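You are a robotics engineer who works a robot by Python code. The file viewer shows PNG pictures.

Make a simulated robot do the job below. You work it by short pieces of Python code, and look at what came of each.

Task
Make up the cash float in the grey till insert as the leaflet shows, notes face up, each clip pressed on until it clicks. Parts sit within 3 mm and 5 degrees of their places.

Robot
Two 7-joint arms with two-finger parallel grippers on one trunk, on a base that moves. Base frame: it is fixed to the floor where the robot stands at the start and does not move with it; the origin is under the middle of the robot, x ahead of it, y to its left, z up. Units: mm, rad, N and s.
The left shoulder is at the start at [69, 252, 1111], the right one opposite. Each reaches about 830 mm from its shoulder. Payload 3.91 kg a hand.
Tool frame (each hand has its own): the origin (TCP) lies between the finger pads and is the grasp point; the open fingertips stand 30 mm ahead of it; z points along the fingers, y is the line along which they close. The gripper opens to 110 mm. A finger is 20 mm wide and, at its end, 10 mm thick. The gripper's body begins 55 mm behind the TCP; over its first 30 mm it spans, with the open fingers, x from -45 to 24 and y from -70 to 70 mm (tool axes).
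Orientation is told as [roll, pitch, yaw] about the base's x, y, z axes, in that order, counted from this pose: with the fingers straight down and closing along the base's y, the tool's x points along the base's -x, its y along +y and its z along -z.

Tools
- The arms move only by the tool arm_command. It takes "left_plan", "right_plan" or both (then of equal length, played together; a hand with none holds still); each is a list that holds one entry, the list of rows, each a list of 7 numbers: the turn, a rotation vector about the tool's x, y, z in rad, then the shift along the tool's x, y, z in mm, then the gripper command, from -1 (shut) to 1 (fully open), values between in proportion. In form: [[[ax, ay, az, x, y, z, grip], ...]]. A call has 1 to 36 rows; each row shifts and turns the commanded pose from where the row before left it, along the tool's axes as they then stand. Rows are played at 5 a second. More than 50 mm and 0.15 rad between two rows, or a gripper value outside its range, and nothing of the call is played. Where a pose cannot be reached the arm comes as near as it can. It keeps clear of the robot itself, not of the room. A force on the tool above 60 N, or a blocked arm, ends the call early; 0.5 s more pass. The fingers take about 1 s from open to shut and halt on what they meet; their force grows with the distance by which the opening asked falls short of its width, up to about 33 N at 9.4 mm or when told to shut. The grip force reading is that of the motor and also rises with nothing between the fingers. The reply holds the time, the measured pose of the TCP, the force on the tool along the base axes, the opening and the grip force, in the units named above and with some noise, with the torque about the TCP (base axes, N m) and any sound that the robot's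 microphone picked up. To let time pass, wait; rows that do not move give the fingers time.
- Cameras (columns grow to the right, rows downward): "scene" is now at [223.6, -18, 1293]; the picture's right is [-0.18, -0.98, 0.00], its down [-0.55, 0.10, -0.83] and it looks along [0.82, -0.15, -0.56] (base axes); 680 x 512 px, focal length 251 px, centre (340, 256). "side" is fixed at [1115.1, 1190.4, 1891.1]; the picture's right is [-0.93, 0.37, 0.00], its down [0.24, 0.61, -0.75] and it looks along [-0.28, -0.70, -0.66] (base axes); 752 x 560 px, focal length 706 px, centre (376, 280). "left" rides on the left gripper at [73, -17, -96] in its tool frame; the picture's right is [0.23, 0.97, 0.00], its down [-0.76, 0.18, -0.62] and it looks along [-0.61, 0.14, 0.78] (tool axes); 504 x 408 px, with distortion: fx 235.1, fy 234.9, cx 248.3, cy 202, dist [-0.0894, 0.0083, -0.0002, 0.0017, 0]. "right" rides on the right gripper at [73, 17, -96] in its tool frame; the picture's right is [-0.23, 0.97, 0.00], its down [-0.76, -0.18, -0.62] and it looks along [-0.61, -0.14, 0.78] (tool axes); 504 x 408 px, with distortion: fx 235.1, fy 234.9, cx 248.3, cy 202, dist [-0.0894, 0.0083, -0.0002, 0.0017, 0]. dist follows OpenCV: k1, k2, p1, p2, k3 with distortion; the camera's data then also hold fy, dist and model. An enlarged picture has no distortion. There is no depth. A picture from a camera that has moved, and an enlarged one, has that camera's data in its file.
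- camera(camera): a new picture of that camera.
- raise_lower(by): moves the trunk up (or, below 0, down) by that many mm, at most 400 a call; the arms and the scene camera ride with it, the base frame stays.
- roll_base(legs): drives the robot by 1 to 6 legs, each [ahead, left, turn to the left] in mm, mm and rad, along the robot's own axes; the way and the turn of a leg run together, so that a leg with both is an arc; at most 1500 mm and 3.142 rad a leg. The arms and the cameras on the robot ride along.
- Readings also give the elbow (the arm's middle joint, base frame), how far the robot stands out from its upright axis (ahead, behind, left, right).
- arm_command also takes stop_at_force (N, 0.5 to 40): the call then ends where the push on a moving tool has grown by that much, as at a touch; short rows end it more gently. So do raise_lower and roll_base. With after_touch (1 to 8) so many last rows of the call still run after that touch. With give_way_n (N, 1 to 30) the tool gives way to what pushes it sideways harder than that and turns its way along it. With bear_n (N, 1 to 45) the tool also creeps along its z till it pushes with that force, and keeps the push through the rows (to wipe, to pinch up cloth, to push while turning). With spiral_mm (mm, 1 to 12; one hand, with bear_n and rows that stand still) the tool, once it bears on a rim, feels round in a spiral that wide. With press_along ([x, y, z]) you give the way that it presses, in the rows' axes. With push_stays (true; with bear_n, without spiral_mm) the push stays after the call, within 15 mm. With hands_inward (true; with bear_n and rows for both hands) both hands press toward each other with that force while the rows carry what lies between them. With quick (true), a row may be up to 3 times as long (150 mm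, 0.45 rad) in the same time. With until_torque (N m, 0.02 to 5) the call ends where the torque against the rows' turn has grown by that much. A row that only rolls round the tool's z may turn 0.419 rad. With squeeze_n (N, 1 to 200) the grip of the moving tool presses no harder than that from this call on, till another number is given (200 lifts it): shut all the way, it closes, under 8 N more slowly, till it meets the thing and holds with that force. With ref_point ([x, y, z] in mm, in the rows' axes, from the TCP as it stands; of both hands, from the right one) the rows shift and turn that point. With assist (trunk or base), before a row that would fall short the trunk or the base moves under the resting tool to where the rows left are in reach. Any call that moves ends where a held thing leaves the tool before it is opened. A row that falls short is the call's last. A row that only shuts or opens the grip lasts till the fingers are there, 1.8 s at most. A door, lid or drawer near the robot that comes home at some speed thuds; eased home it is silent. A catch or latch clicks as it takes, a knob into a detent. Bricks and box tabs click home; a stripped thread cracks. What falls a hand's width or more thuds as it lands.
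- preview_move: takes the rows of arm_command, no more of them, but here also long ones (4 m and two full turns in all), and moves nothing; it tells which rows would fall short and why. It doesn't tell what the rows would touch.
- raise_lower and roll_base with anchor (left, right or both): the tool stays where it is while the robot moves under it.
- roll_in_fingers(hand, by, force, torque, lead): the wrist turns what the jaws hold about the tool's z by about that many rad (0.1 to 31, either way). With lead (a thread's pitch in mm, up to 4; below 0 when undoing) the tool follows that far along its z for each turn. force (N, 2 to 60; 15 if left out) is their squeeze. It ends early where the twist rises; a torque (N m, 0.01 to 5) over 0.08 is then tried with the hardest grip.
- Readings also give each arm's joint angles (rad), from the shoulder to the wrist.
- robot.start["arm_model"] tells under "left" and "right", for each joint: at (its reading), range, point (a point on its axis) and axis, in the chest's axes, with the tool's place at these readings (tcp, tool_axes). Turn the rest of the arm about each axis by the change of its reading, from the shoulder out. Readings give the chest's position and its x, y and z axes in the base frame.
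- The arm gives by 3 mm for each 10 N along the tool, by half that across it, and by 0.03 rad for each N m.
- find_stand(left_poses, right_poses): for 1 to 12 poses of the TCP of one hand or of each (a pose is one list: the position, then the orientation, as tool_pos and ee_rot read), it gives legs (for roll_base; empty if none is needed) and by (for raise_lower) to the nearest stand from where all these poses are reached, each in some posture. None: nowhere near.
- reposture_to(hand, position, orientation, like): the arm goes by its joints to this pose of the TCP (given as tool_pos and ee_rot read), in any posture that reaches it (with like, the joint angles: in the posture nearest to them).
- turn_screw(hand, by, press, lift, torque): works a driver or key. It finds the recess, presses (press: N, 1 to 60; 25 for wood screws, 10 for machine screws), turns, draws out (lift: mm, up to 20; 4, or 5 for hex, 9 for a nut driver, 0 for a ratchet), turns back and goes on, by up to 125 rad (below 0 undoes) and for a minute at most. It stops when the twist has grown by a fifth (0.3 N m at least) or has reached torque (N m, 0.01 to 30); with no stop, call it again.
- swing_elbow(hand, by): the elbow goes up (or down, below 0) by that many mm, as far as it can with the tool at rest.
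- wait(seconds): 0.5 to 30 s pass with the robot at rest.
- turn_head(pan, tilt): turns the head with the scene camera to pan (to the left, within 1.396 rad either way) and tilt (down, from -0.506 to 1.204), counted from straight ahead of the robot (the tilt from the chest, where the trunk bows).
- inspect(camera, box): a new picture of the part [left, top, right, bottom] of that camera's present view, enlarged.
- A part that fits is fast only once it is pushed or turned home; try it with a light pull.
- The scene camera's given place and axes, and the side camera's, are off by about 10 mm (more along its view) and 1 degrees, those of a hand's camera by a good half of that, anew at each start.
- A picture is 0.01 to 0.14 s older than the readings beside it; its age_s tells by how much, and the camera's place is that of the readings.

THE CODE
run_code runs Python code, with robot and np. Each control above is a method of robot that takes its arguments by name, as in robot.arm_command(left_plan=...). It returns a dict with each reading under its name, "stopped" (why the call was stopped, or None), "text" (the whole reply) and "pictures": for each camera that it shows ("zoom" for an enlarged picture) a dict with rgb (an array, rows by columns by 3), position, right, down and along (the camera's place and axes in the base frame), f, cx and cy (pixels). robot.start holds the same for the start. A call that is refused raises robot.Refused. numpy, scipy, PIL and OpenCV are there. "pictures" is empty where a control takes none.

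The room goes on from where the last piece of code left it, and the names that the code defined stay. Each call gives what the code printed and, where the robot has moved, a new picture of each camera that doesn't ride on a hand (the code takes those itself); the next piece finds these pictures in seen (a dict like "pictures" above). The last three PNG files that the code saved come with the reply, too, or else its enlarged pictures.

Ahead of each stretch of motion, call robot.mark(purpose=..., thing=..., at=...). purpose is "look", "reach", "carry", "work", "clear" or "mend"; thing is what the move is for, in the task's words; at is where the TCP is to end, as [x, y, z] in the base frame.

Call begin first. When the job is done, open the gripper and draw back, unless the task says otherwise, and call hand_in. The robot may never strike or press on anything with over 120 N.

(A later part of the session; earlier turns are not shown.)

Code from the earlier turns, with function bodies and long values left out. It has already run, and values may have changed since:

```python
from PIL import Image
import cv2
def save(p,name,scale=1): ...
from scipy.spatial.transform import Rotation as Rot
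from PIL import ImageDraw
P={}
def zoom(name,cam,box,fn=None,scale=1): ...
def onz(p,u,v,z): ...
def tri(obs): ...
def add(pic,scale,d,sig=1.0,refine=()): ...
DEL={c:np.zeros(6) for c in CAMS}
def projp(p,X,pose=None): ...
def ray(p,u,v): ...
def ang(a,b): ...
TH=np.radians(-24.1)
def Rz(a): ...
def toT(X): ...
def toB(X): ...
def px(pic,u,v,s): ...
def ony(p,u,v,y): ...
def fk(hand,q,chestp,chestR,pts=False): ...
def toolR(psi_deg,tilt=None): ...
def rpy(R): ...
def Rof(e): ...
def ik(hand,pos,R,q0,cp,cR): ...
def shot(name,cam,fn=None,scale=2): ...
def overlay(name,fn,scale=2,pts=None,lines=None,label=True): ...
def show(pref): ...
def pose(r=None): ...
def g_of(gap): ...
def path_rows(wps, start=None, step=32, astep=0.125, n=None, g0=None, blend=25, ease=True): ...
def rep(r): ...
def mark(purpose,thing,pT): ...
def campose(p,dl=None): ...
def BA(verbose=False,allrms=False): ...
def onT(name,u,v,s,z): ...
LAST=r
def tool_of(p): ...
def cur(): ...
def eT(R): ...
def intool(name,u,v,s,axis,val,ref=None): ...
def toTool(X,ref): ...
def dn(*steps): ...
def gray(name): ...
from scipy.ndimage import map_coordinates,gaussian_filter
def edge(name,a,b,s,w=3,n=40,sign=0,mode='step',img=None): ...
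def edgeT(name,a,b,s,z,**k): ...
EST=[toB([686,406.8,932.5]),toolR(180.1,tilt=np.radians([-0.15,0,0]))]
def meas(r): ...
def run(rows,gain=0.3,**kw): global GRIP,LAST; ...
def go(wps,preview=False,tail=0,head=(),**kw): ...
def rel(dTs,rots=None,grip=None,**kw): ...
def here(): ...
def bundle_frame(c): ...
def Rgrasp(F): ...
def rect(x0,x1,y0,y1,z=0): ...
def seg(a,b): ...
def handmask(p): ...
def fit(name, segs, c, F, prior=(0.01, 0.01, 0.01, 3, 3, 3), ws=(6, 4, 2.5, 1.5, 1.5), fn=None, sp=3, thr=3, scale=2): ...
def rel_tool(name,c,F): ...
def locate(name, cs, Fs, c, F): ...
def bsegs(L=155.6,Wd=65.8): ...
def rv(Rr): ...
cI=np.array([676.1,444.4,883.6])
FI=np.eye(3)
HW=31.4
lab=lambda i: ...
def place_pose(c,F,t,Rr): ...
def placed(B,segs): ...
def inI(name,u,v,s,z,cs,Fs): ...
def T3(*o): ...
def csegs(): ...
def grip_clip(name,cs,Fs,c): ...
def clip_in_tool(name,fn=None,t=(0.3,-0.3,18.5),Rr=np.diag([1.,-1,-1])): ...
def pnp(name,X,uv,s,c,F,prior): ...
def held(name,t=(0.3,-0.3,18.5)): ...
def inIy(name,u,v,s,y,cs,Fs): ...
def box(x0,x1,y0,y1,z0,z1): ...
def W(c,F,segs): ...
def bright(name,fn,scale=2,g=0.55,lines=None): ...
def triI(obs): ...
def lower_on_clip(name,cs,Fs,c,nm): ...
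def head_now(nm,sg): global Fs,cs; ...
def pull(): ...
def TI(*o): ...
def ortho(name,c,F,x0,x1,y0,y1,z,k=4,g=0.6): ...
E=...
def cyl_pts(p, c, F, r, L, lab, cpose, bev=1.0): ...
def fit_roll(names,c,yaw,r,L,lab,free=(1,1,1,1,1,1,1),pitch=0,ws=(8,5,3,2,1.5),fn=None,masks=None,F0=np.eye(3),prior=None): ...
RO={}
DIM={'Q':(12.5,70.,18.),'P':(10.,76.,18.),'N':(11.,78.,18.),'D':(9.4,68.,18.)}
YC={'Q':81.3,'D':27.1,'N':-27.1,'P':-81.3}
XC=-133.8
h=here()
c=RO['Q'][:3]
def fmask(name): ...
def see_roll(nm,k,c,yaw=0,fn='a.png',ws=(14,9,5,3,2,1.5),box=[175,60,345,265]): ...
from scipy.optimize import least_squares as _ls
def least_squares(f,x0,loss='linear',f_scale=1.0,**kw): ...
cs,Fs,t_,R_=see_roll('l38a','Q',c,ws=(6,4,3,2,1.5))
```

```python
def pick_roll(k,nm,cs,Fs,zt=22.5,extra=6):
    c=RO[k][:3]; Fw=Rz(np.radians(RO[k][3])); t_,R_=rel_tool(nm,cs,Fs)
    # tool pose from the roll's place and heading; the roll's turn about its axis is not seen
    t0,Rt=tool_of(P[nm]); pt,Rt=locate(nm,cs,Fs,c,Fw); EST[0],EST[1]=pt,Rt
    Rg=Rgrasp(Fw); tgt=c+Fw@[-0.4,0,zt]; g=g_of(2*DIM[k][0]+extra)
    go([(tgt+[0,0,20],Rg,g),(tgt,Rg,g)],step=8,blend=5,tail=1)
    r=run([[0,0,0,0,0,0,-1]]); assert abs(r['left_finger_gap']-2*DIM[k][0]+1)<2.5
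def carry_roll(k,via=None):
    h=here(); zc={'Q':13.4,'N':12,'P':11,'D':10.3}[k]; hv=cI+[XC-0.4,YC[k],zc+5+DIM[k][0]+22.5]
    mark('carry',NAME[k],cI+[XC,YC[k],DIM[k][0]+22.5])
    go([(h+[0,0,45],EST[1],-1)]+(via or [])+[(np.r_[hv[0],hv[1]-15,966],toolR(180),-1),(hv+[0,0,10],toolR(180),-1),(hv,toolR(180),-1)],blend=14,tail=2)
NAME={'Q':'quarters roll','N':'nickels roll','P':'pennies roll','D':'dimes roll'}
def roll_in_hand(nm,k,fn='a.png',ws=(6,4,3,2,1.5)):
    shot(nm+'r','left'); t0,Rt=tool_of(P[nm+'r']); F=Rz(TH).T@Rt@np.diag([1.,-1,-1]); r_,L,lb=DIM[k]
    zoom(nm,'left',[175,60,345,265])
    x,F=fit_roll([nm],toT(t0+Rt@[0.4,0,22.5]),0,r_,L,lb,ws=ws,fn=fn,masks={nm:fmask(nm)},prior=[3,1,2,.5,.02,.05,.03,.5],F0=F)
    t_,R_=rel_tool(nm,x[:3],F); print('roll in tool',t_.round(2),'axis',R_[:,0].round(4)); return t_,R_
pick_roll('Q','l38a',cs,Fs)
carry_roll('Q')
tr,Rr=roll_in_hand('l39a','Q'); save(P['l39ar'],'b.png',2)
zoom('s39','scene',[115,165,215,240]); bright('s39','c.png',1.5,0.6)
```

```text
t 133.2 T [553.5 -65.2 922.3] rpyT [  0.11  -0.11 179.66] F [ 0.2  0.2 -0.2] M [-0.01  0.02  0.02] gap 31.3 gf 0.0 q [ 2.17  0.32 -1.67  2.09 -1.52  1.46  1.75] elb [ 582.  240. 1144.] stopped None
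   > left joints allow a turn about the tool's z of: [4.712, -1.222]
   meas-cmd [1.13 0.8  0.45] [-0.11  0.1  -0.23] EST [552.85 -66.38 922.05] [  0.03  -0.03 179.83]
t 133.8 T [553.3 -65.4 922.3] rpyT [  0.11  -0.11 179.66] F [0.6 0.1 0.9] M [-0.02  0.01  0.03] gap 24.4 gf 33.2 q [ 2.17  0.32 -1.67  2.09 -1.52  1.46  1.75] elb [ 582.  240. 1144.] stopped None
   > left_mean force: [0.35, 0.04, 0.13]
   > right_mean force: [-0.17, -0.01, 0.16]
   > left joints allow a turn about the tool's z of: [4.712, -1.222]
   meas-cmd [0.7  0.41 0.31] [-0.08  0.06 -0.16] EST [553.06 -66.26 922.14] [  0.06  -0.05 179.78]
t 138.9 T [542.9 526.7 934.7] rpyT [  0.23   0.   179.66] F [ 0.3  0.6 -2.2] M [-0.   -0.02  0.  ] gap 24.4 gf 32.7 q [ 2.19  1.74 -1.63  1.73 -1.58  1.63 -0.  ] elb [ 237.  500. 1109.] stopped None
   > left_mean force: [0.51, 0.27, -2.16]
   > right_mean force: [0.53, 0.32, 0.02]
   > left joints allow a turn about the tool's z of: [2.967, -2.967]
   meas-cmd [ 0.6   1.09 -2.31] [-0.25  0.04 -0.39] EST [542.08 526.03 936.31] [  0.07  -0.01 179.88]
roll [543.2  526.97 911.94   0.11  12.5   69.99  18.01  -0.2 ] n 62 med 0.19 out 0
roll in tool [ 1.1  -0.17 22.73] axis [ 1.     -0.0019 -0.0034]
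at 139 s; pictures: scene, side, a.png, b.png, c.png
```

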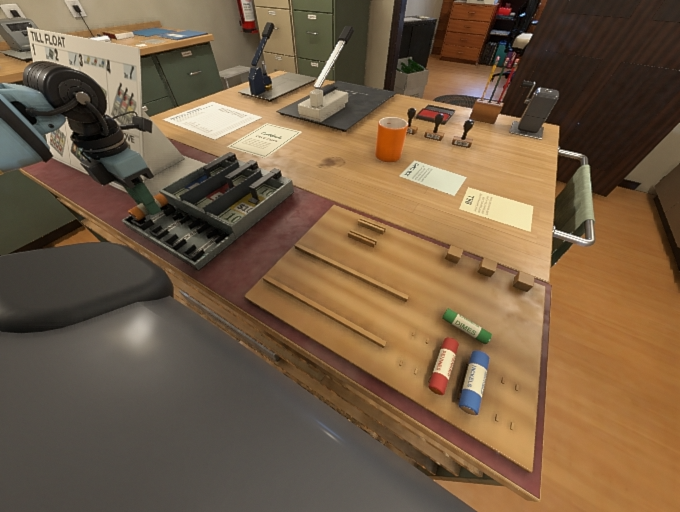

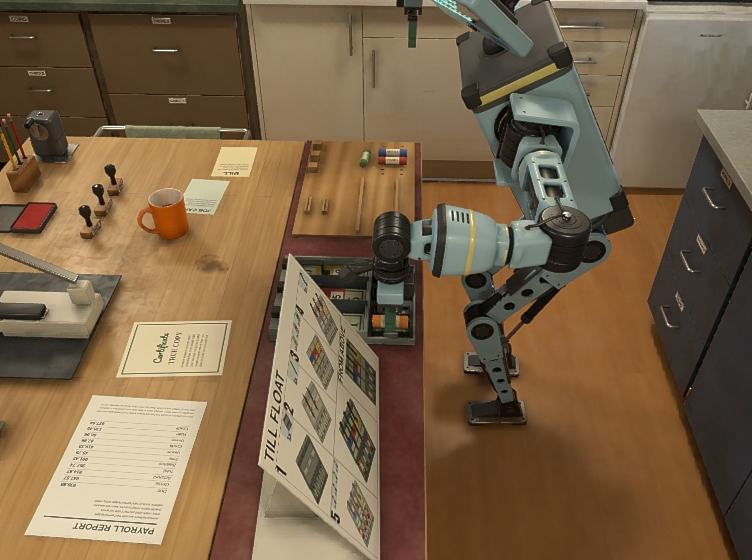

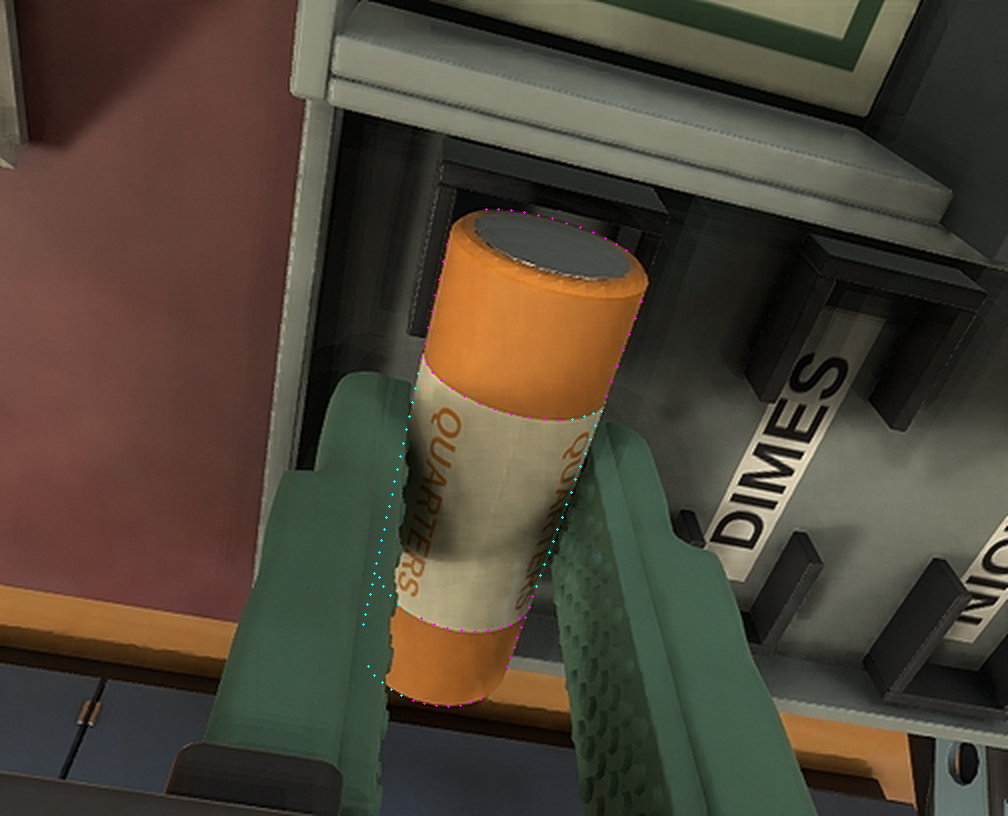

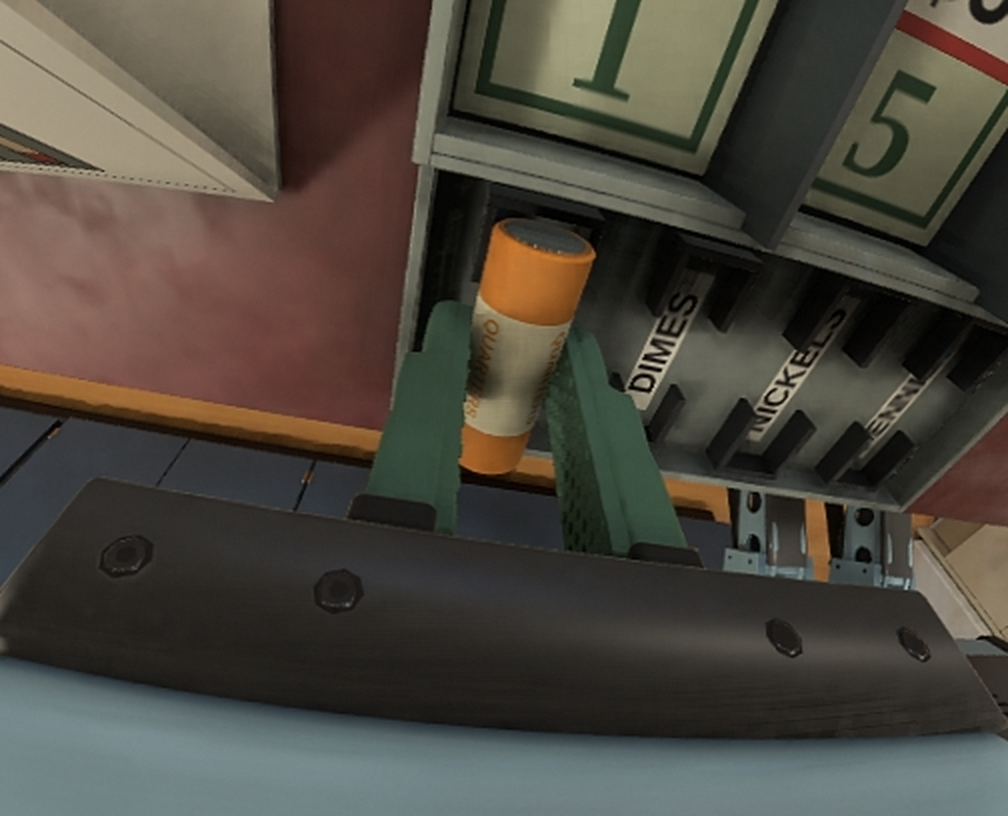

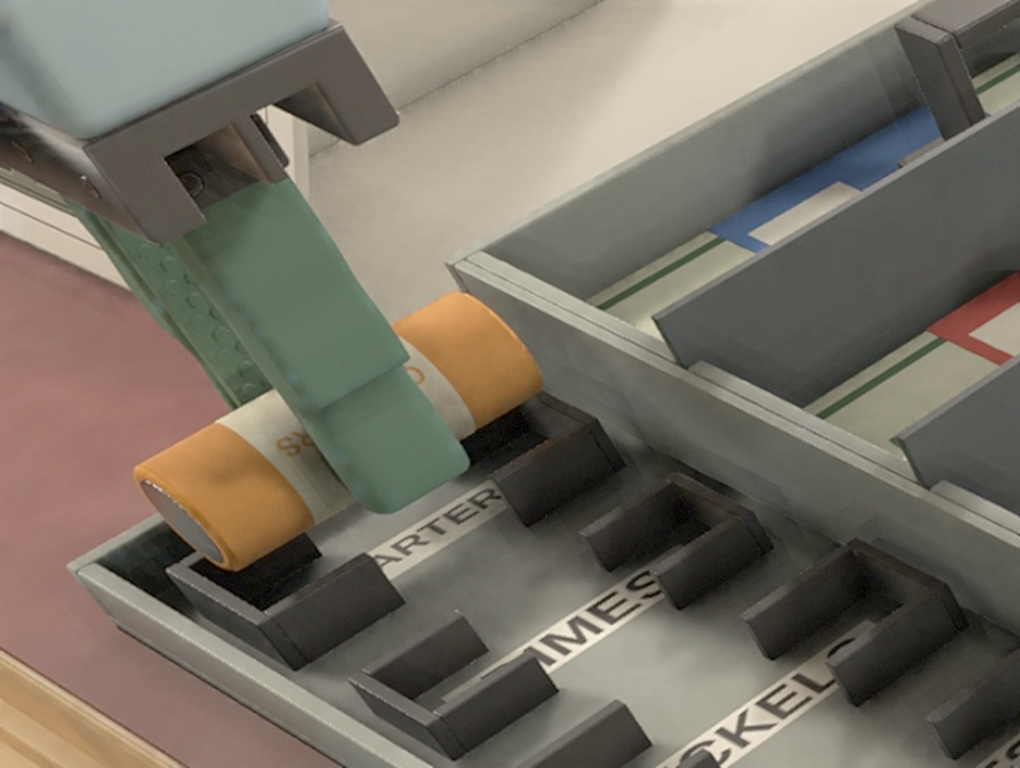

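```python
HC=13.4; LL={'Q':28.7,'D':27.8,'N':32.7,'P':31.6}
clab=lambda k,x0=None,x1=None: seg((XC-LL[k] if x0 is None else x0,YC[k]-6,.1),(XC+LL[k] if x1 is None else x1,YC[k]-6,.1))+seg((XC-LL[k] if x0 is None else x0,YC[k]+6,.1),(XC+LL[k] if x1 is None else x1,YC[k]+6,.1))
scoin=seg((-86,114.9,HW),(-40,114.9,HW))+seg((-180,114.9,HC),(-112,114.9,HC))+seg((-182.7,-112,HC),(-182.7,112,HC))+seg((-180,-114.9,HC),(-112,-114.9,HC))+seg((-87.6,-110,HW),(-87.6,-45,HW))+seg((-87.6,-30,HW),(-87.6,25,HW))+seg((-87.6,45,HW),(-87.6,110,HW))
def roll_now(nm,tr,Rr,extra=[],fn=None,k=None,skip=()):
    global cs,Fs
    if nm not in P: shot(nm,'left')
    cs,Fs=fit(nm,[s for i,s in enumerate(scoin) if i not in skip]+extra,cI+[1,0,0],FI,prior=(.006,.006,.006,3,3,3),ws=(4,2.5,1.5,1.5),thr=2,fn=fn)
    t0,Rt=tool_of(P[nm]); x=Fs.T@(toT(t0+Rt@tr)-cs); ax=Fs.T@toT(Rt@Rr[:,0]); print('roll in insert',x.round(2),'yaw,pitch',np.degrees(ax[1:]).round(2)); return x,ax
x,ax=roll_now('l39ar',tr,Rr,clab('D')+clab('N',-150,-120),fn='a.png')
print('cradle far end',[inI('l39a',u,v,2,HC,cs,Fs) for u,v in [(441,163),(668,212),(455,187),(645,228),(409,335)]])
zoom('d39','side',[365,300,420,350]); bright('d39','b.png',1.5,0.7)
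xs,_=fit_roll(['d39'],cI+x,0,*DIM['Q'],ws=(8,5,3,2),prior=[3,.3,3,.3,.02,.05,.03,.3]); print('side says',(xs[:3]-cI).round(2))
```

```text
fit l39ar n 160 med 0.13 out 12 d [-1.36  0.05 -0.23] [-0.1  -0.04 -0.14]
roll in insert [-132.71   82.15   28.8 ] yaw,pitch [-0.2   0.08]
cradle far end [array([-95.23,  96.62,  13.4 ]), array([-94.56,  65.22,  13.4 ]), array([-97.76,  94.17,  13.4 ]), array([-97.26,  67.54,  13.4 ]), array([-119.61,   96.25,   13.4 ])]
roll [543.77 526.77 912.52  -0.17  12.48  70.11  18.    -0.13] n 92 med 0.25 out 8
side says [-132.33   82.37   28.92]
at 139 s; pictures: a.png, b.png
```

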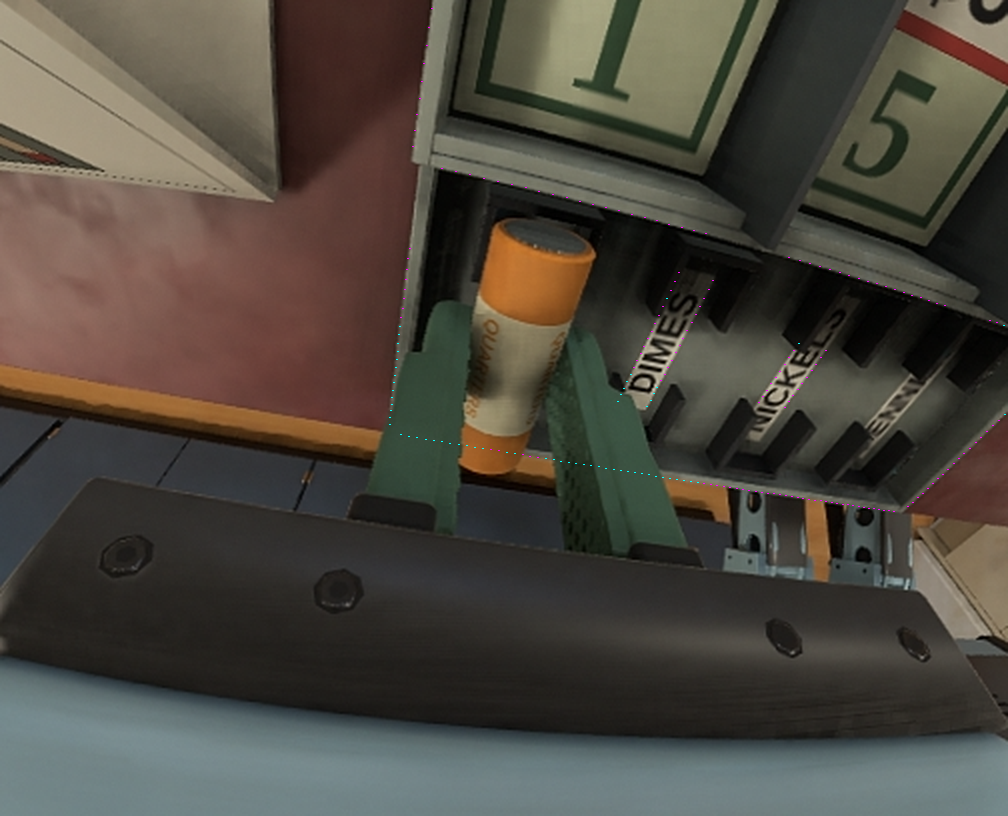

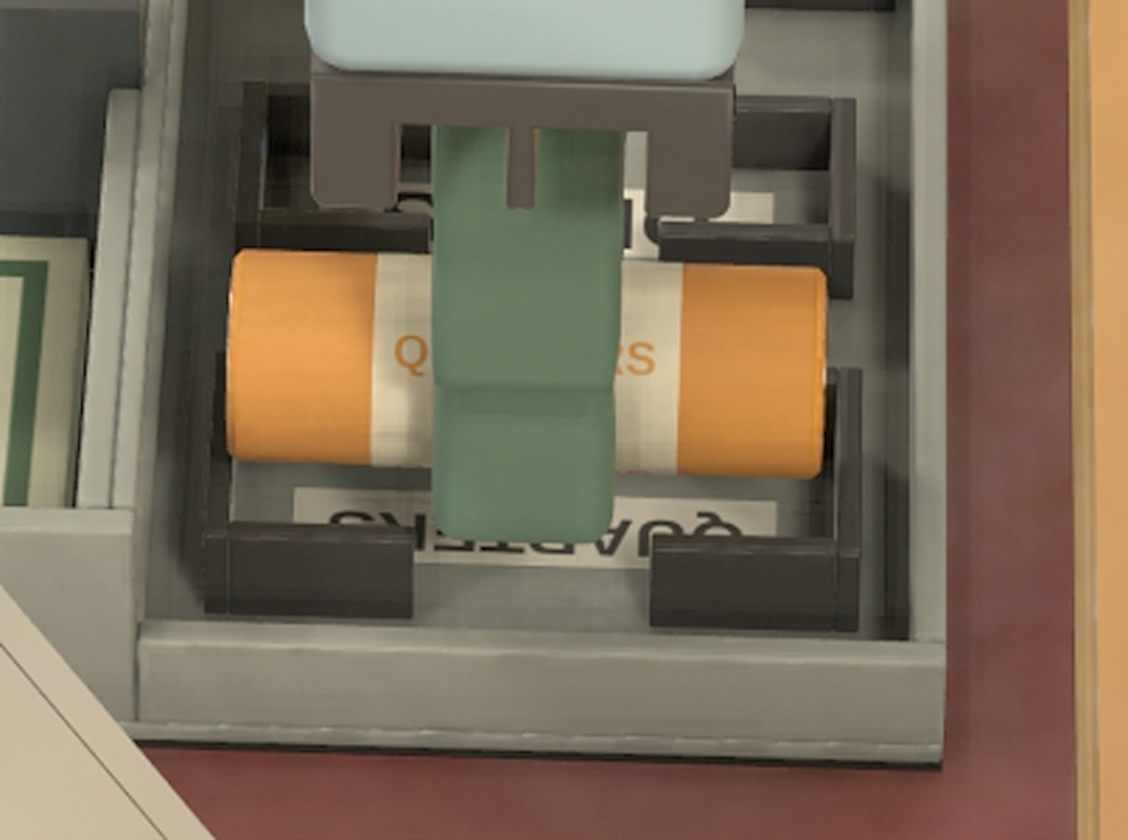

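```python
print('cradle by side',(onT('d39',228,532,1.5,cI[2]+HC)-cI).round(2),(onT('d39',836,545,1.5,cI[2]+HC)-cI).round(2))
pt,Rt=locate('l39ar',cs,Fs,cI,FI); EST[0],EST[1]=pt,Rt
r=rel([[-1.0,-1.1,-1.0]]+dn(1,1.2,1.5,1.5,1.5,1.5,1.5,1.5,1.5,1.2,1,0.8,0.6),rots=[[0,0,0.15]],stop_at_force=4.5)
x,ax=roll_now('l40',tr,Rr,clab('D')+clab('N',-150,-120))
zoom('d40','side',[365,300,420,350]); bright('d40','b.png',1.0,0.7)
```

```text
cradle by side [-97.55  96.34  13.4 ] [-169.4    95.65   13.4 ]
t 142.0 T [542.8 525.3 918.8] rpyT [   0.23    0.11 -179.88] F [ 0.2 -0.1 -3.2] M [-0.02  0.01  0.04] gap 24.4 gf 33.0 q [ 2.16  1.74 -1.65  1.74 -1.58  1.58  0.01] elb [ 235.  501. 1107.] stopped None
   > left joints allow a turn about the tool's z of: [2.967, -2.967]
   meas-cmd [ 1.72 -0.01  0.27] [-0.08 -0.16  0.29] EST [541.85 525.35 917.91] [  0.19  -0.07 179.93]
fit l40 n 147 med 0.13 out 5 d [ 0.38  0.29 -1.33] [-0.09 -0.04 -0.06]
roll in insert [-133.16   80.59   12.63] yaw,pitch [0.31 0.13]
at 142 s; pictures: scene, side, b.png
```

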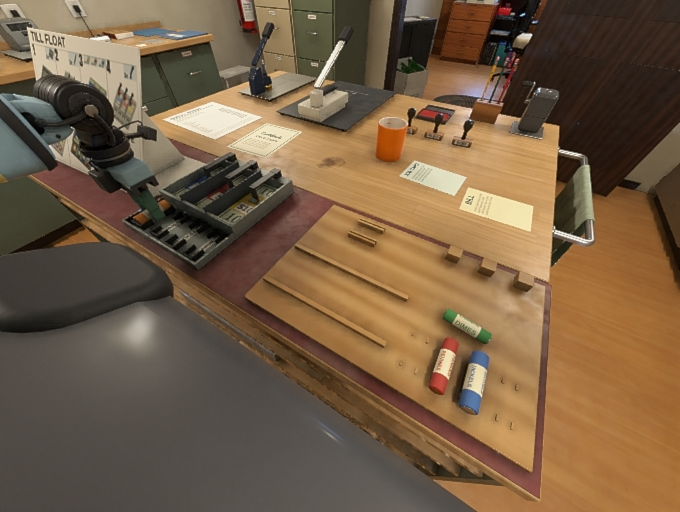

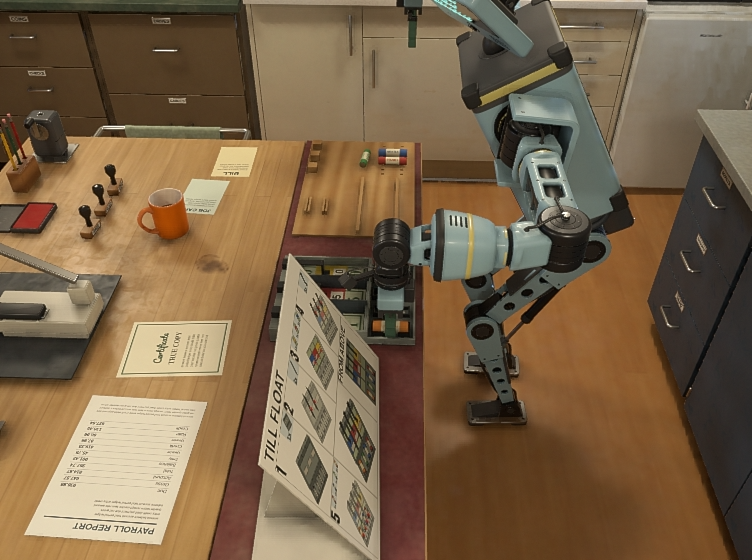

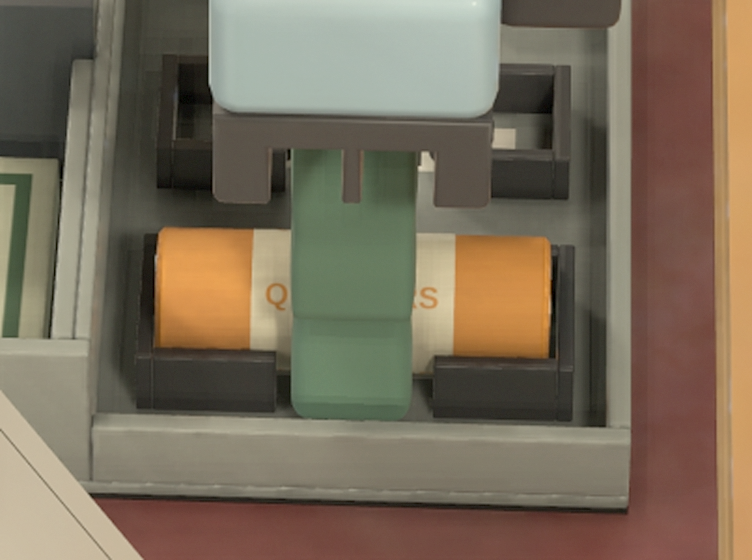

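```python
def release_and_reach(k,k2,nm,Rh=None,pre=0.7):
    g=g_of(2*DIM[k][0]+6.5)
    if pre: rel(dn(pre),stop_at_force=4.5)
    mark('clear',NAME[k],here()+[0,0,45])
    run([[0,0,0,0,0,0,g]])
    h=here()
    if k2 is None: return
    c=RO[k2][:3]; g2=g_of(2*DIM[k2][0]+9); Rh=toolR(180) if Rh is None else Rh
    mark('reach',NAME[k2],c+[0,0,22])
    return go([(h+[0,0,48],toolR(180),g),(c+[0,30,72],Rh,g2),(c+[0,0,52],Rh,g2)],blend=14,tail=2)
pt,Rt=locate('l40',cs,Fs,cI,FI); EST[0],EST[1]=pt,Rt
release_and_reach('Q','P','l41a')
cs,Fs,t_,R_=see_roll('l41a','P',RO['P'][:3]+[1.5,0.5,0],ws=(7,4,3,2,1.5))
```

```text
t 142.5 T [542.8 525.2 918.5] rpyT [   0.23    0.11 -179.88] F [ 0.3  0.3 -2.3] M [-0.03 -0.    0.01] gap 24.4 gf 33.1 q [ 2.16  1.74 -1.66  1.74 -1.58  1.58  0.01] elb [ 235.  501. 1107.] stopped None
   > left joints allow a turn about the tool's z of: [2.967, -2.967]
   meas-cmd [ 1.23  0.36 -0.47] [-0.07 -0.12 -0.07] EST [542.24 525.   918.13] [   0.2    -0.03 -179.82]
t 143.0 T [542.9 525.3 918.5] rpyT [   0.23    0.   -179.88] F [-0.9 -0.5  0. ] M [-0.01 -0.    0.  ] gap 31.2 gf 0.1 q [ 2.16  1.74 -1.65  1.74 -1.58  1.58  0.01] elb [ 236.  498. 1106.] stopped None
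   > left_mean force: [-0.04, -0.13, -0.76]
   > right_mean force: [-0.06, 0.31, -0.44]
   > left joints allow a turn about the tool's z of: [2.967, -2.967]
   meas-cmd [ 0.92  0.29 -0.3 ] [-0.05 -0.   -0.04] EST [542.52 525.08 918.04] [   0.21   -0.03 -179.83]
t 148.2 T [ 549.7 -107.3  947. ] rpyT [ -0.46   0.34 179.89] F [ 0.   0.2 -0.2] M [-0.02  0.01  0.05] gap 29.6 gf 0.0 q [ 2.21  0.2  -1.62  1.99 -1.46  1.5   1.79] elb [ 588.  200. 1160.] stopped None
   > left_mean force: [0.16, -0.59, -0.26]
   > right_mean force: [0.46, 0.56, -0.21]
   > left joints allow a turn about the tool's z of: [4.712, -1.222]
   meas-cmd [-2.7  -0.28 -1.34] [ 0.37 -0.33 -0.05] EST [ 550.17 -106.82  947.41] [ -0.37   0.33 179.95]
roll [ 554.98 -106.62  897.6    -0.15   10.     75.99   18.01   -0.16] n 108 med 0.22 out 2
roll in tool [ 4.09  0.51 50.24] axis [1.     0.0027 0.0027]
at 148 s; pictures: scene, side, a.png
```

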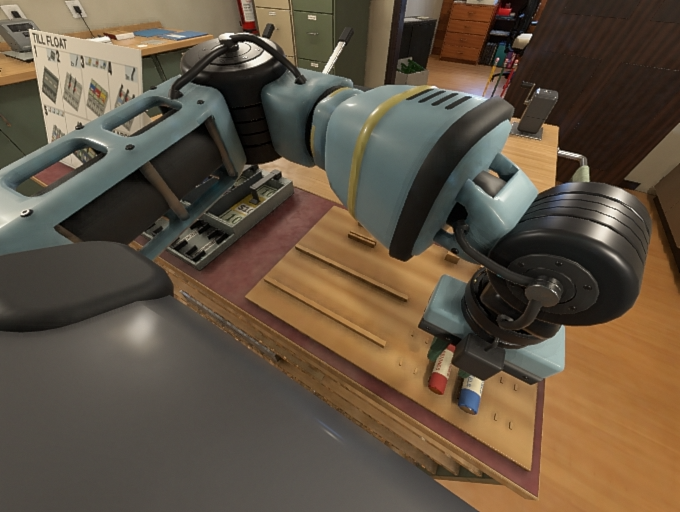

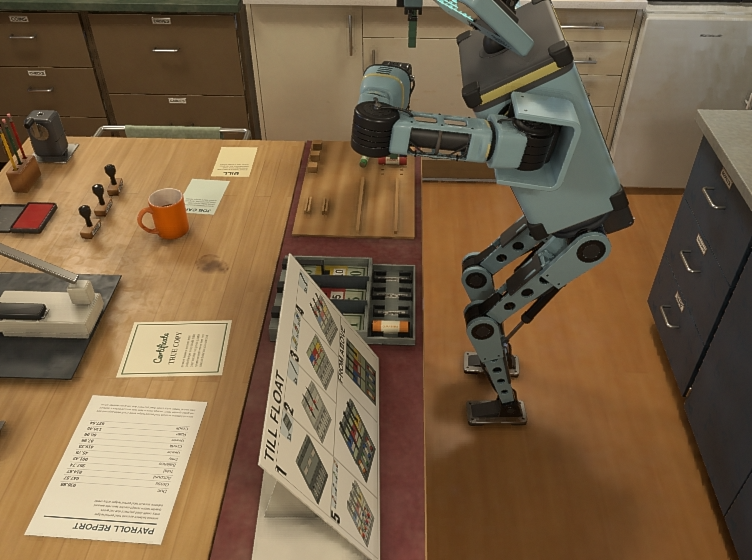

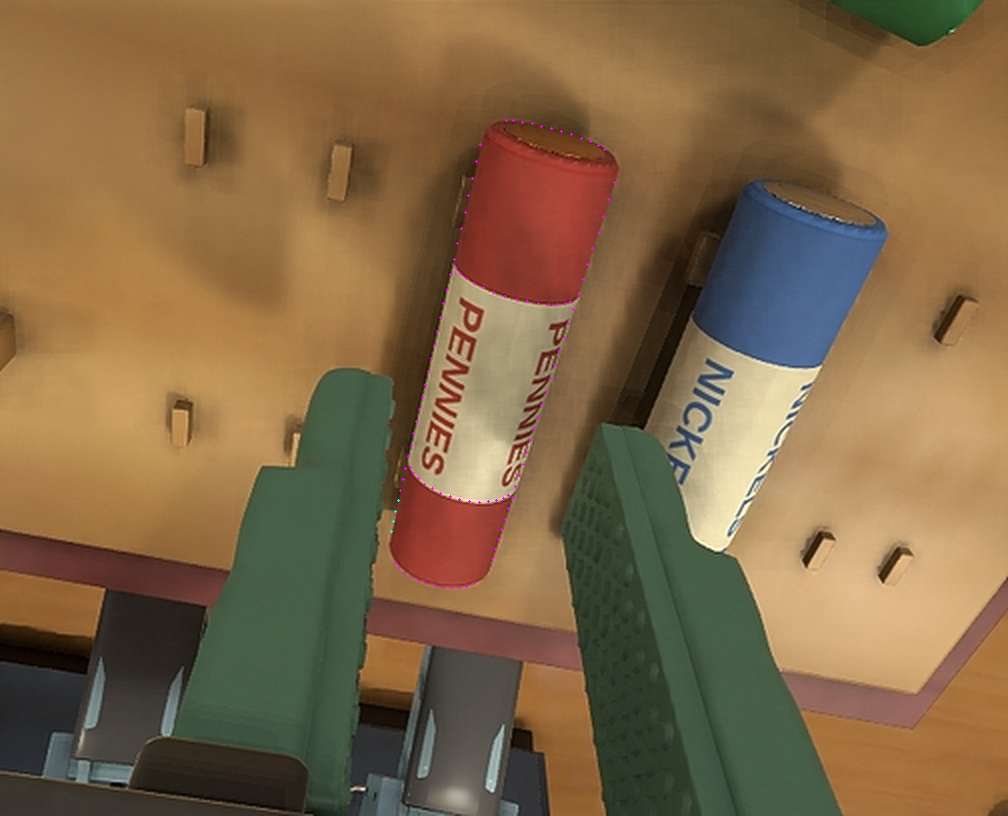

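```python
pick_roll('P','l41a',cs,Fs,zt=23.7)
def carry_roll(k,via=None,zt=23.7):
    h=here(); zc={'Q':13.4,'N':12,'P':11,'D':10.3}[k]; hv=cI+[XC-0.6,YC[k],zc+5.5+DIM[k][0]+zt]
    mark('carry',NAME[k],cI+[XC,YC[k],DIM[k][0]+zt])
    go([(h+[0,0,45],EST[1],-1)]+(via or [])+[(np.r_[hv[0],hv[1]-15,966],toolR(180),-1),(hv+[0,0,10],toolR(180),-1),(hv,toolR(180),-1)],blend=14,tail=2)
carry_roll('P')
tr,Rr=roll_in_hand('l42a','P')
x,ax=roll_now('l42ar',tr,Rr,clab('D',-150,-118)+clab('N',-150,-110),fn='b.png')
def side_check(nm,k,x,box):
    zoom(nm,'side',box); xs,_=fit_roll([nm],cI+x,0,*DIM[k],ws=(6,4,3,2),prior=[3,.3,3,.3,.02,.05,.03,.3]); print('side says',(xs[:3]-cI).round(2)); return xs[:3]-cI
xs=side_check('d42','P',x,[365,250,420,300]); bright('d42','c.png',1.0,0.7)
```

```text
t 149.4 T [ 553.9 -105.9  922.7] rpyT [  0.46   0.17 179.89] F [-0.1  0.4  0.2] M [-0.02 -0.01 -0.01] gap 26.3 gf 0.0 q [ 2.16  0.2  -1.66  1.99 -1.52  1.46  1.78] elb [ 589.  202. 1143.] stopped None
   > left joints allow a turn about the tool's z of: [4.712, -1.222]
   meas-cmd [1.61 0.33 1.43] [-0.46 -0.15  0.08] EST [ 552.95 -106.43  920.88] [  0.14   0.05 179.83]
t 150.0 T [ 553.6 -106.   922.5] rpyT [  0.52   0.11 179.31] F [-0.1  0.6  0.7] M [0.01 0.   0.02] gap 18.8 gf 33.5 q [ 2.16  0.2  -1.66  1.99 -1.52  1.46  1.78] elb [ 589.  202. 1143.] stopped None
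   > left_mean force: [0.0, 0.02, -0.23]
   > right_mean force: [0.18, 0.03, 0.04]
   > left joints allow a turn about the tool's z of: [4.712, -1.222]
   meas-cmd [0.69 0.98 0.67] [-0.36 -0.11 -0.49] EST [ 553.16 -106.14  921.08] [  0.25   0.08 179.69]
t 154.3 T [542.7 364.2 934.4] rpyT [  0.17  -0.11 179.89] F [ 0.2  0.8 -1.9] M [-0.02 -0.02  0.01] gap 18.8 gf 33.7 q [ 2.12  1.65 -1.58  2.19 -1.55  1.6   0.55] elb [ 263.  499. 1115.] stopped None
   > left_mean force: [-0.38, -0.22, -1.38]
   > right_mean force: [0.2, -0.02, 0.47]
   > left joints allow a turn about the tool's z of: [3.491, -2.443]
   meas-cmd [1.26 0.58 0.16] [-0.18  0.04 -0.12] EST [542.08 363.27 933.85] [  0.06  -0.01 179.96]
roll [544.13 363.28 909.49  -0.14  10.    76.    18.01  -0.01] n 59 med 0.12 out 0
roll in tool [ 0.88 -0.25 24.03] axis [ 1.      0.0024 -0.0003]
fit l42ar n 137 med 0.13 out 4 d [ 0.76 -0.56 -0.11] [-0.32 -0.14 -0.12]
roll in insert [-133.49  -80.98   25.88] yaw,pitch [-0.15 -0.1 ]
roll [542.64 363.61 909.34   0.08  10.    76.09  17.99   0.08] n 94 med 0.14 out 5
side says [-133.46  -80.79   25.74]
at 154 s; pictures: scene, side, a.png, b.png, c.png
```

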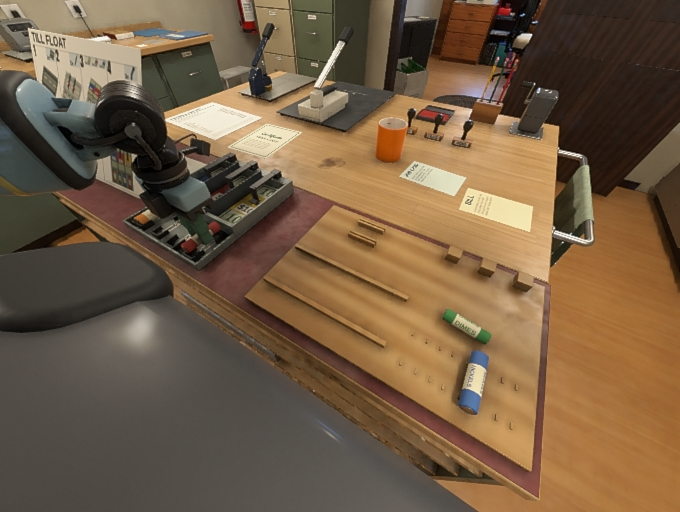

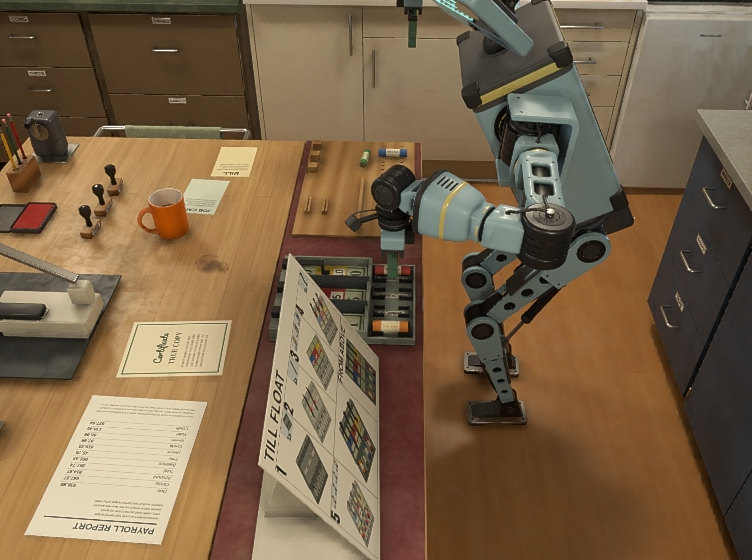

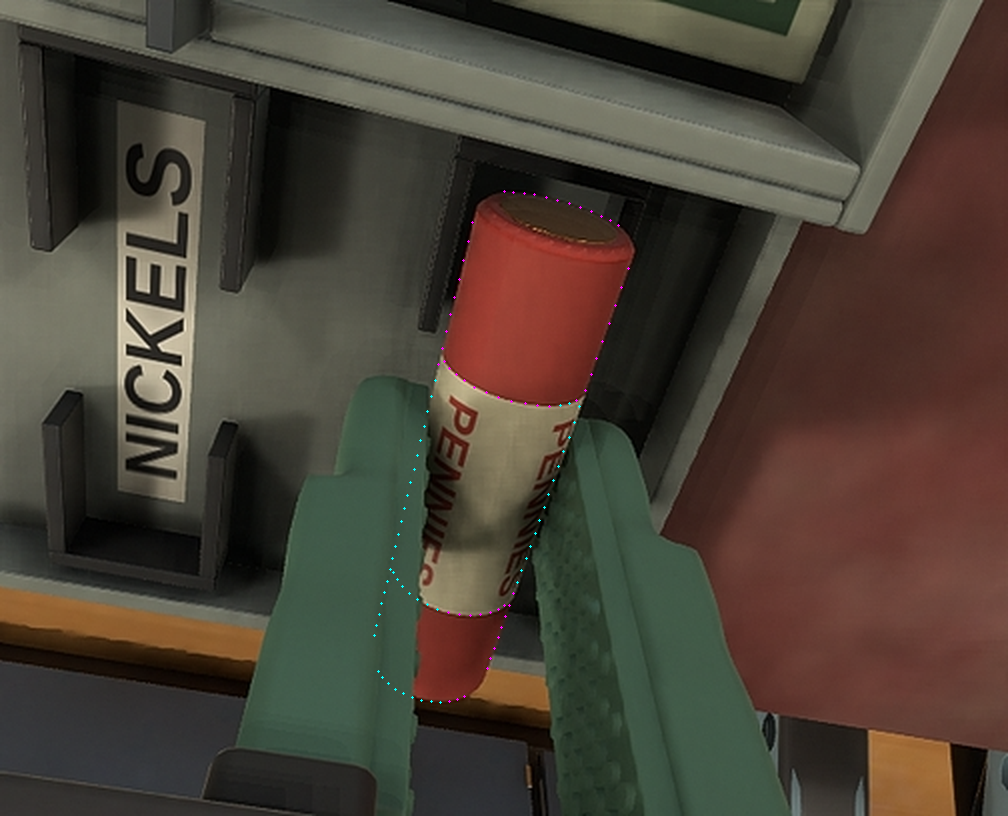

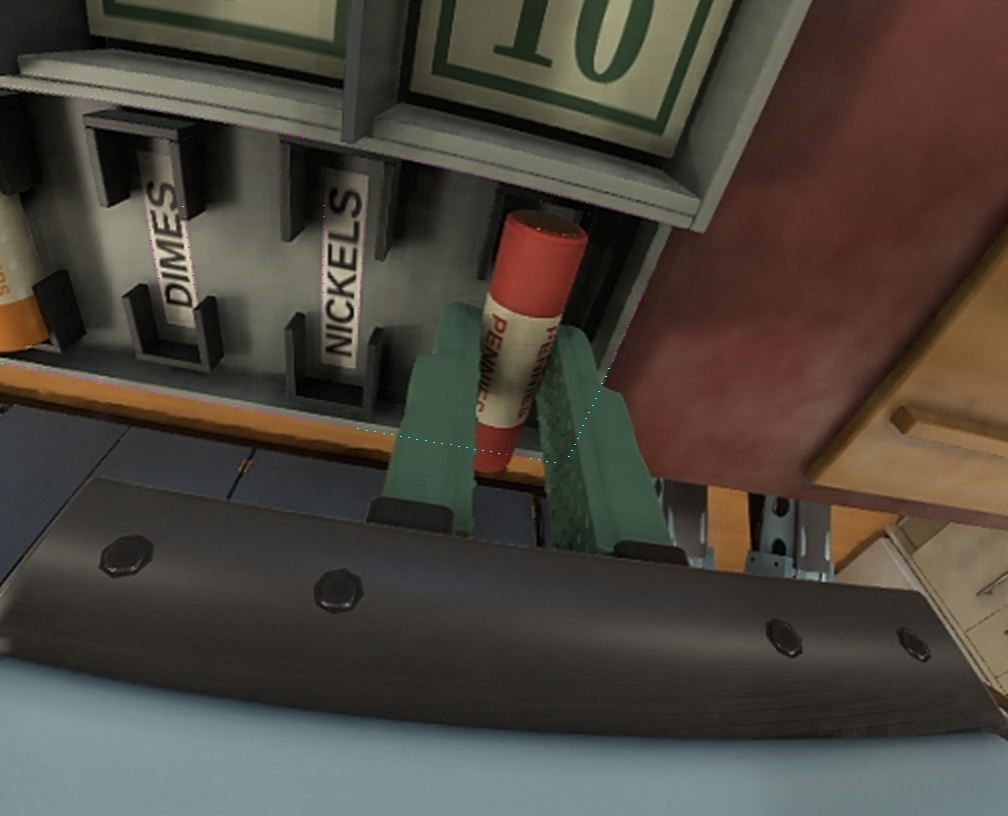

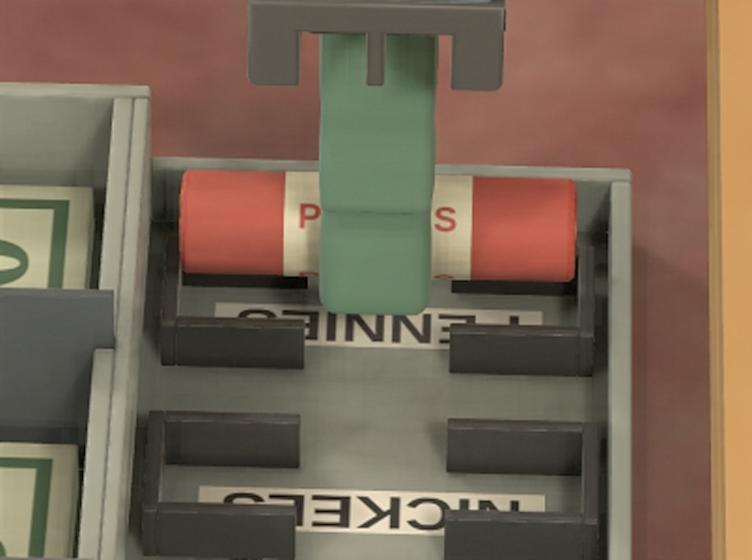

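```python
def lower_roll(k,nm,x,extra):
    pt,Rt=locate(nm,cs,Fs,cI,FI); EST[0],EST[1]=pt,Rt
    dz=x[2]-DIM[k][0]+0.9; st=np.array([1,1.2,1.5,1.5,1.5,1.5,1.5,1.5,1.5,1.5,1.2,1,0.8]); st=st*dz/st.sum()
    d=[[-133.65-x[0],YC[k]-x[1],-st[0]]]+dn(*st[1:])
    r=rel(d,rots=[[0,0,-np.degrees(ax[1])]],stop_at_force=4.5)
    x2,_=roll_now(nm+'2',tr,Rr,extra); pt,Rt=locate(nm+'2',cs,Fs,cI,FI); EST[0],EST[1]=pt,Rt
    return x2[2]<DIM[k][0]+1.2
if lower_roll('P','l42ar',x,clab('N',-150,-110)):
    release_and_reach('P','N','l43a',pre=0)
    cs,Fs,t_,R_=see_roll('l43a','N',RO['N'][:3]+[1.5,0.3,0],ws=(7,4,3,2,1.5))
```

```text
t 157.1 T [542.7 362.6 918.5] rpyT [  0.06  -0.11 179.89] F [-0.7  0.3  1. ] M [ 0.02 -0.06 -0.01] gap 18.8 gf 32.6 q [ 2.09  1.65 -1.61  2.19 -1.58  1.56  0.55] elb [ 264.  499. 1113.] stopped None
   > left joints allow a turn about the tool's z of: [3.491, -2.443]
   meas-cmd [0.94 0.66 1.81] [-0.2  -0.11 -0.23] EST [541.9  363.   917.27] [  -0.06   -0.08 -179.93]
fit l42ar2 n 114 med 0.12 out 4 d [0.14 0.33 2.15] [-0.02 -0.36 -0.14]
roll in insert [-133.68  -80.57    9.62] yaw,pitch [-0.07 -0.23]
t 157.7 T [543.  363.2 916.1] rpyT [  0.06   0.06 179.89] F [ 0.1  0.1 -0.1] M [ 0.01 -0.02  0.02] gap 27.0 gf 0.2 q [ 2.09  1.65 -1.61  2.19 -1.58  1.55  0.55] elb [ 265.  497. 1112.] stopped None
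   > left_mean force: [-0.22, -0.06, 0.68]
   > right_mean force: [-0.37, -0.38, -0.06]
   > left joints allow a turn about the tool's z of: [3.491, -2.443]
   meas-cmd [ 0.77 -0.23 -1.51] [ 0.   -0.33 -0.15] EST [541.88 363.55 916.8 ] [   0.08   -0.15 -179.98]
t 162.2 T [ 554.5 -146.4  947.8] rpyT [ -0.17  -0.34 179.94] F [ 0.3  0.3 -0.5] M [0.01 0.01 0.  ] gap 31.0 gf 0.0 q [ 2.22  0.08 -1.63  1.86 -1.44  1.49  1.78] elb [ 590.  160. 1160.] stopped None
   > left_mean force: [0.02, -0.25, -0.23]
   > right_mean force: [-0.27, 0.09, -0.17]
   > left joints allow a turn about the tool's z of: [4.712, -1.222]
   meas-cmd [ 2.92  0.79 -1.99] [ 0.23  0.23 -0.04] EST [ 555.57 -145.77  947.84] [ -0.23  -0.23 179.96]
roll [ 555.57 -145.71  897.93   -0.27   11.01   77.99   18.01   -0.19] n 109 med 0.15 out 0
roll in tool [-0.94  0.86 49.94] axis [ 1.      0.0042 -0.0054]
at 162 s; pictures: scene, side, a.png
```

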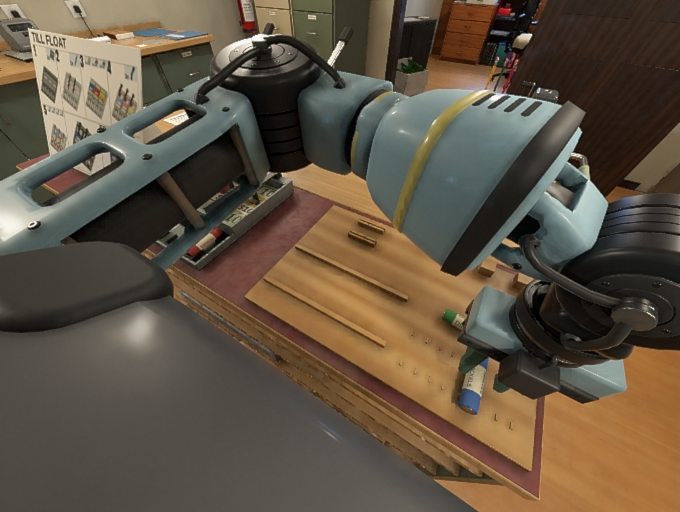

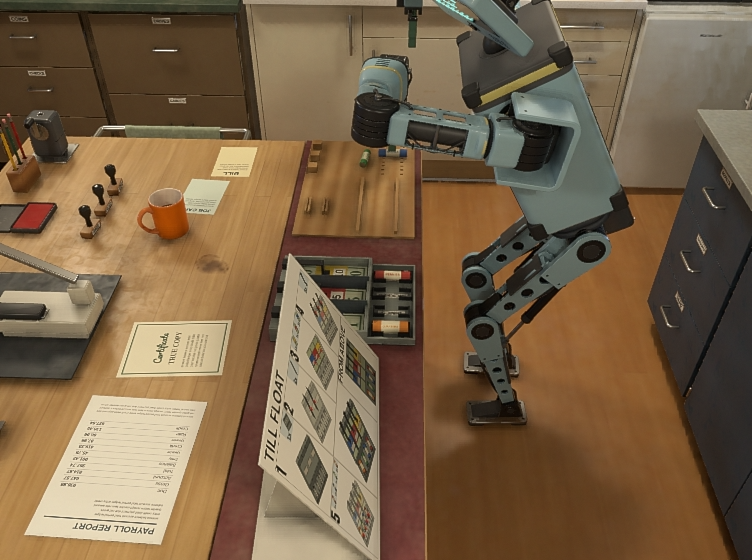

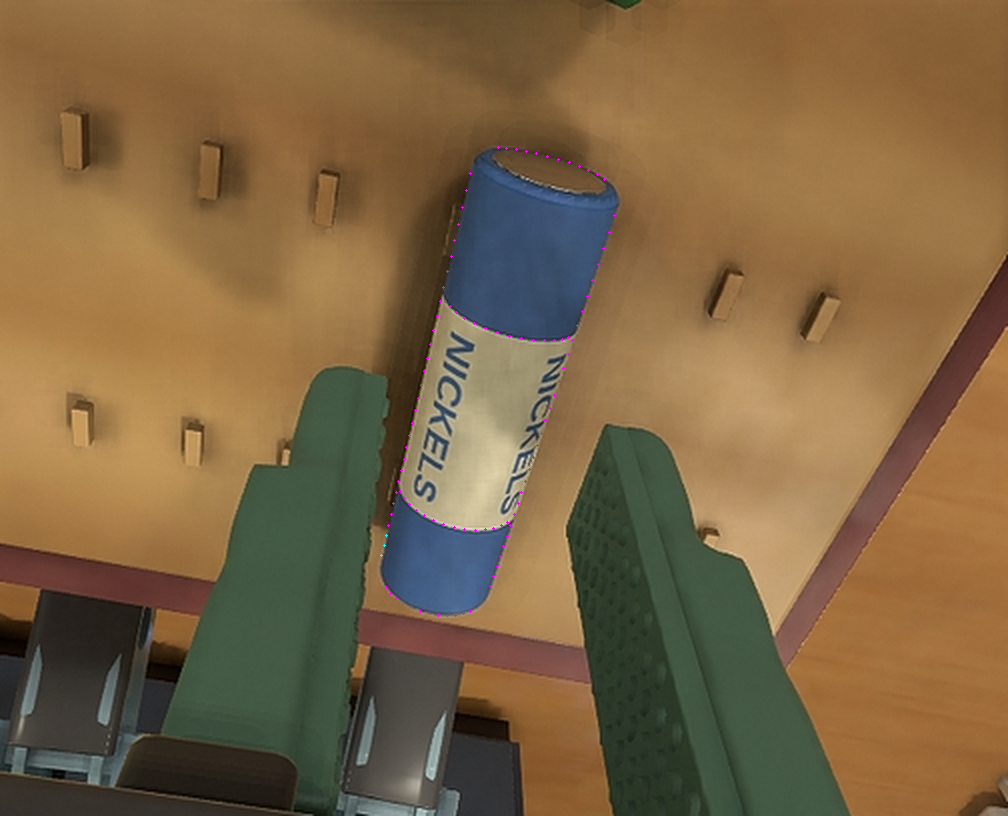

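```python
pick_roll('N','l43a',cs,Fs,zt=23.5)
carry_roll('N',zt=23.5)
tr,Rr=roll_in_hand('l44a','N',fn=None)
x,ax=roll_now('l44ar',tr,Rr,clab('D',-150,-110),fn='b.png')
xs=side_check('d44','N',x,[365,265,420,315]); bright('d44','c.png',1.0,0.7)
```

```text
t 163.5 T [ 553.  -146.7  923.5] rpyT [   0.17    0.06 -180.  ] F [-0.4 -0.1  0.1] M [-0.01  0.01  0.02] gap 28.1 gf 0.0 q [ 2.18  0.08 -1.67  1.87 -1.5   1.45  1.79] elb [ 592.  159. 1143.] stopped None
   > left joints allow a turn about the tool's z of: [4.712, -1.222]
   meas-cmd [ 1.01 -0.06  1.92] [-0.17 -0.05  0.32] EST [ 552.55 -146.58  921.91] [  0.05   0.01 179.86]
t 164.1 T [ 553.1 -146.7  923.5] rpyT [  0.     0.34 179.94] F [ 0.3 -0.6  0.1] M [0.01 0.08 0.03] gap 21.2 gf 33.0 q [ 2.18  0.07 -1.67  1.87 -1.5   1.46  1.8 ] elb [ 591.  158. 1145.] stopped None
   > left_mean force: [0.16, -0.12, 0.1]
   > right_mean force: [-0.01, -0.24, -0.35]
   > left joints allow a turn about the tool's z of: [4.712, -1.222]
   meas-cmd [0.28 0.18 1.58] [ 0.11 -0.39  0.08] EST [ 552.64 -146.53  922.38] [  0.02   0.13 179.88]
t 169.0 T [541.3 415.3 932.7] rpyT [  0.11   0.34 179.94] F [-0.9  0.4 -0.9] M [-0.03  0.03 -0.03] gap 21.2 gf 32.8 q [ 2.2   1.71 -1.66  2.07 -1.57  1.61  0.37] elb [ 242.  502. 1107.] stopped None
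   > left_mean force: [-0.21, -0.49, -2.57]
   > right_mean force: [-0.31, -0.11, 0.15]
   > left joints allow a turn about the tool's z of: [3.316, -2.618]
   meas-cmd [-0.12 -1.69 -2.59] [-0.12 -0.38 -0.01] EST [541.58 415.61 933.01] [  0.12   0.38 179.99]
roll [542.92 415.97 908.5   -0.18  11.    77.99  18.01   0.3 ] n 64 med 0.13 out 1
roll in tool [ 0.87 -0.13 24.81] axis [1.     0.0032 0.0053]
fit l44ar n 156 med 0.24 out 22 d [-0.33  0.9   0.96] [-1.13 -0.78  0.13]
roll in insert [-133.58  -29.5    25.19] yaw,pitch [-0.27 -0.68]
roll [542.86 415.2  907.61  -0.04  11.01  78.1   18.01  -0.12] n 96 med 0.22 out 12
side says [-133.24  -29.2    24.01]
at 169 s; pictures: scene, side, b.png, c.png
```

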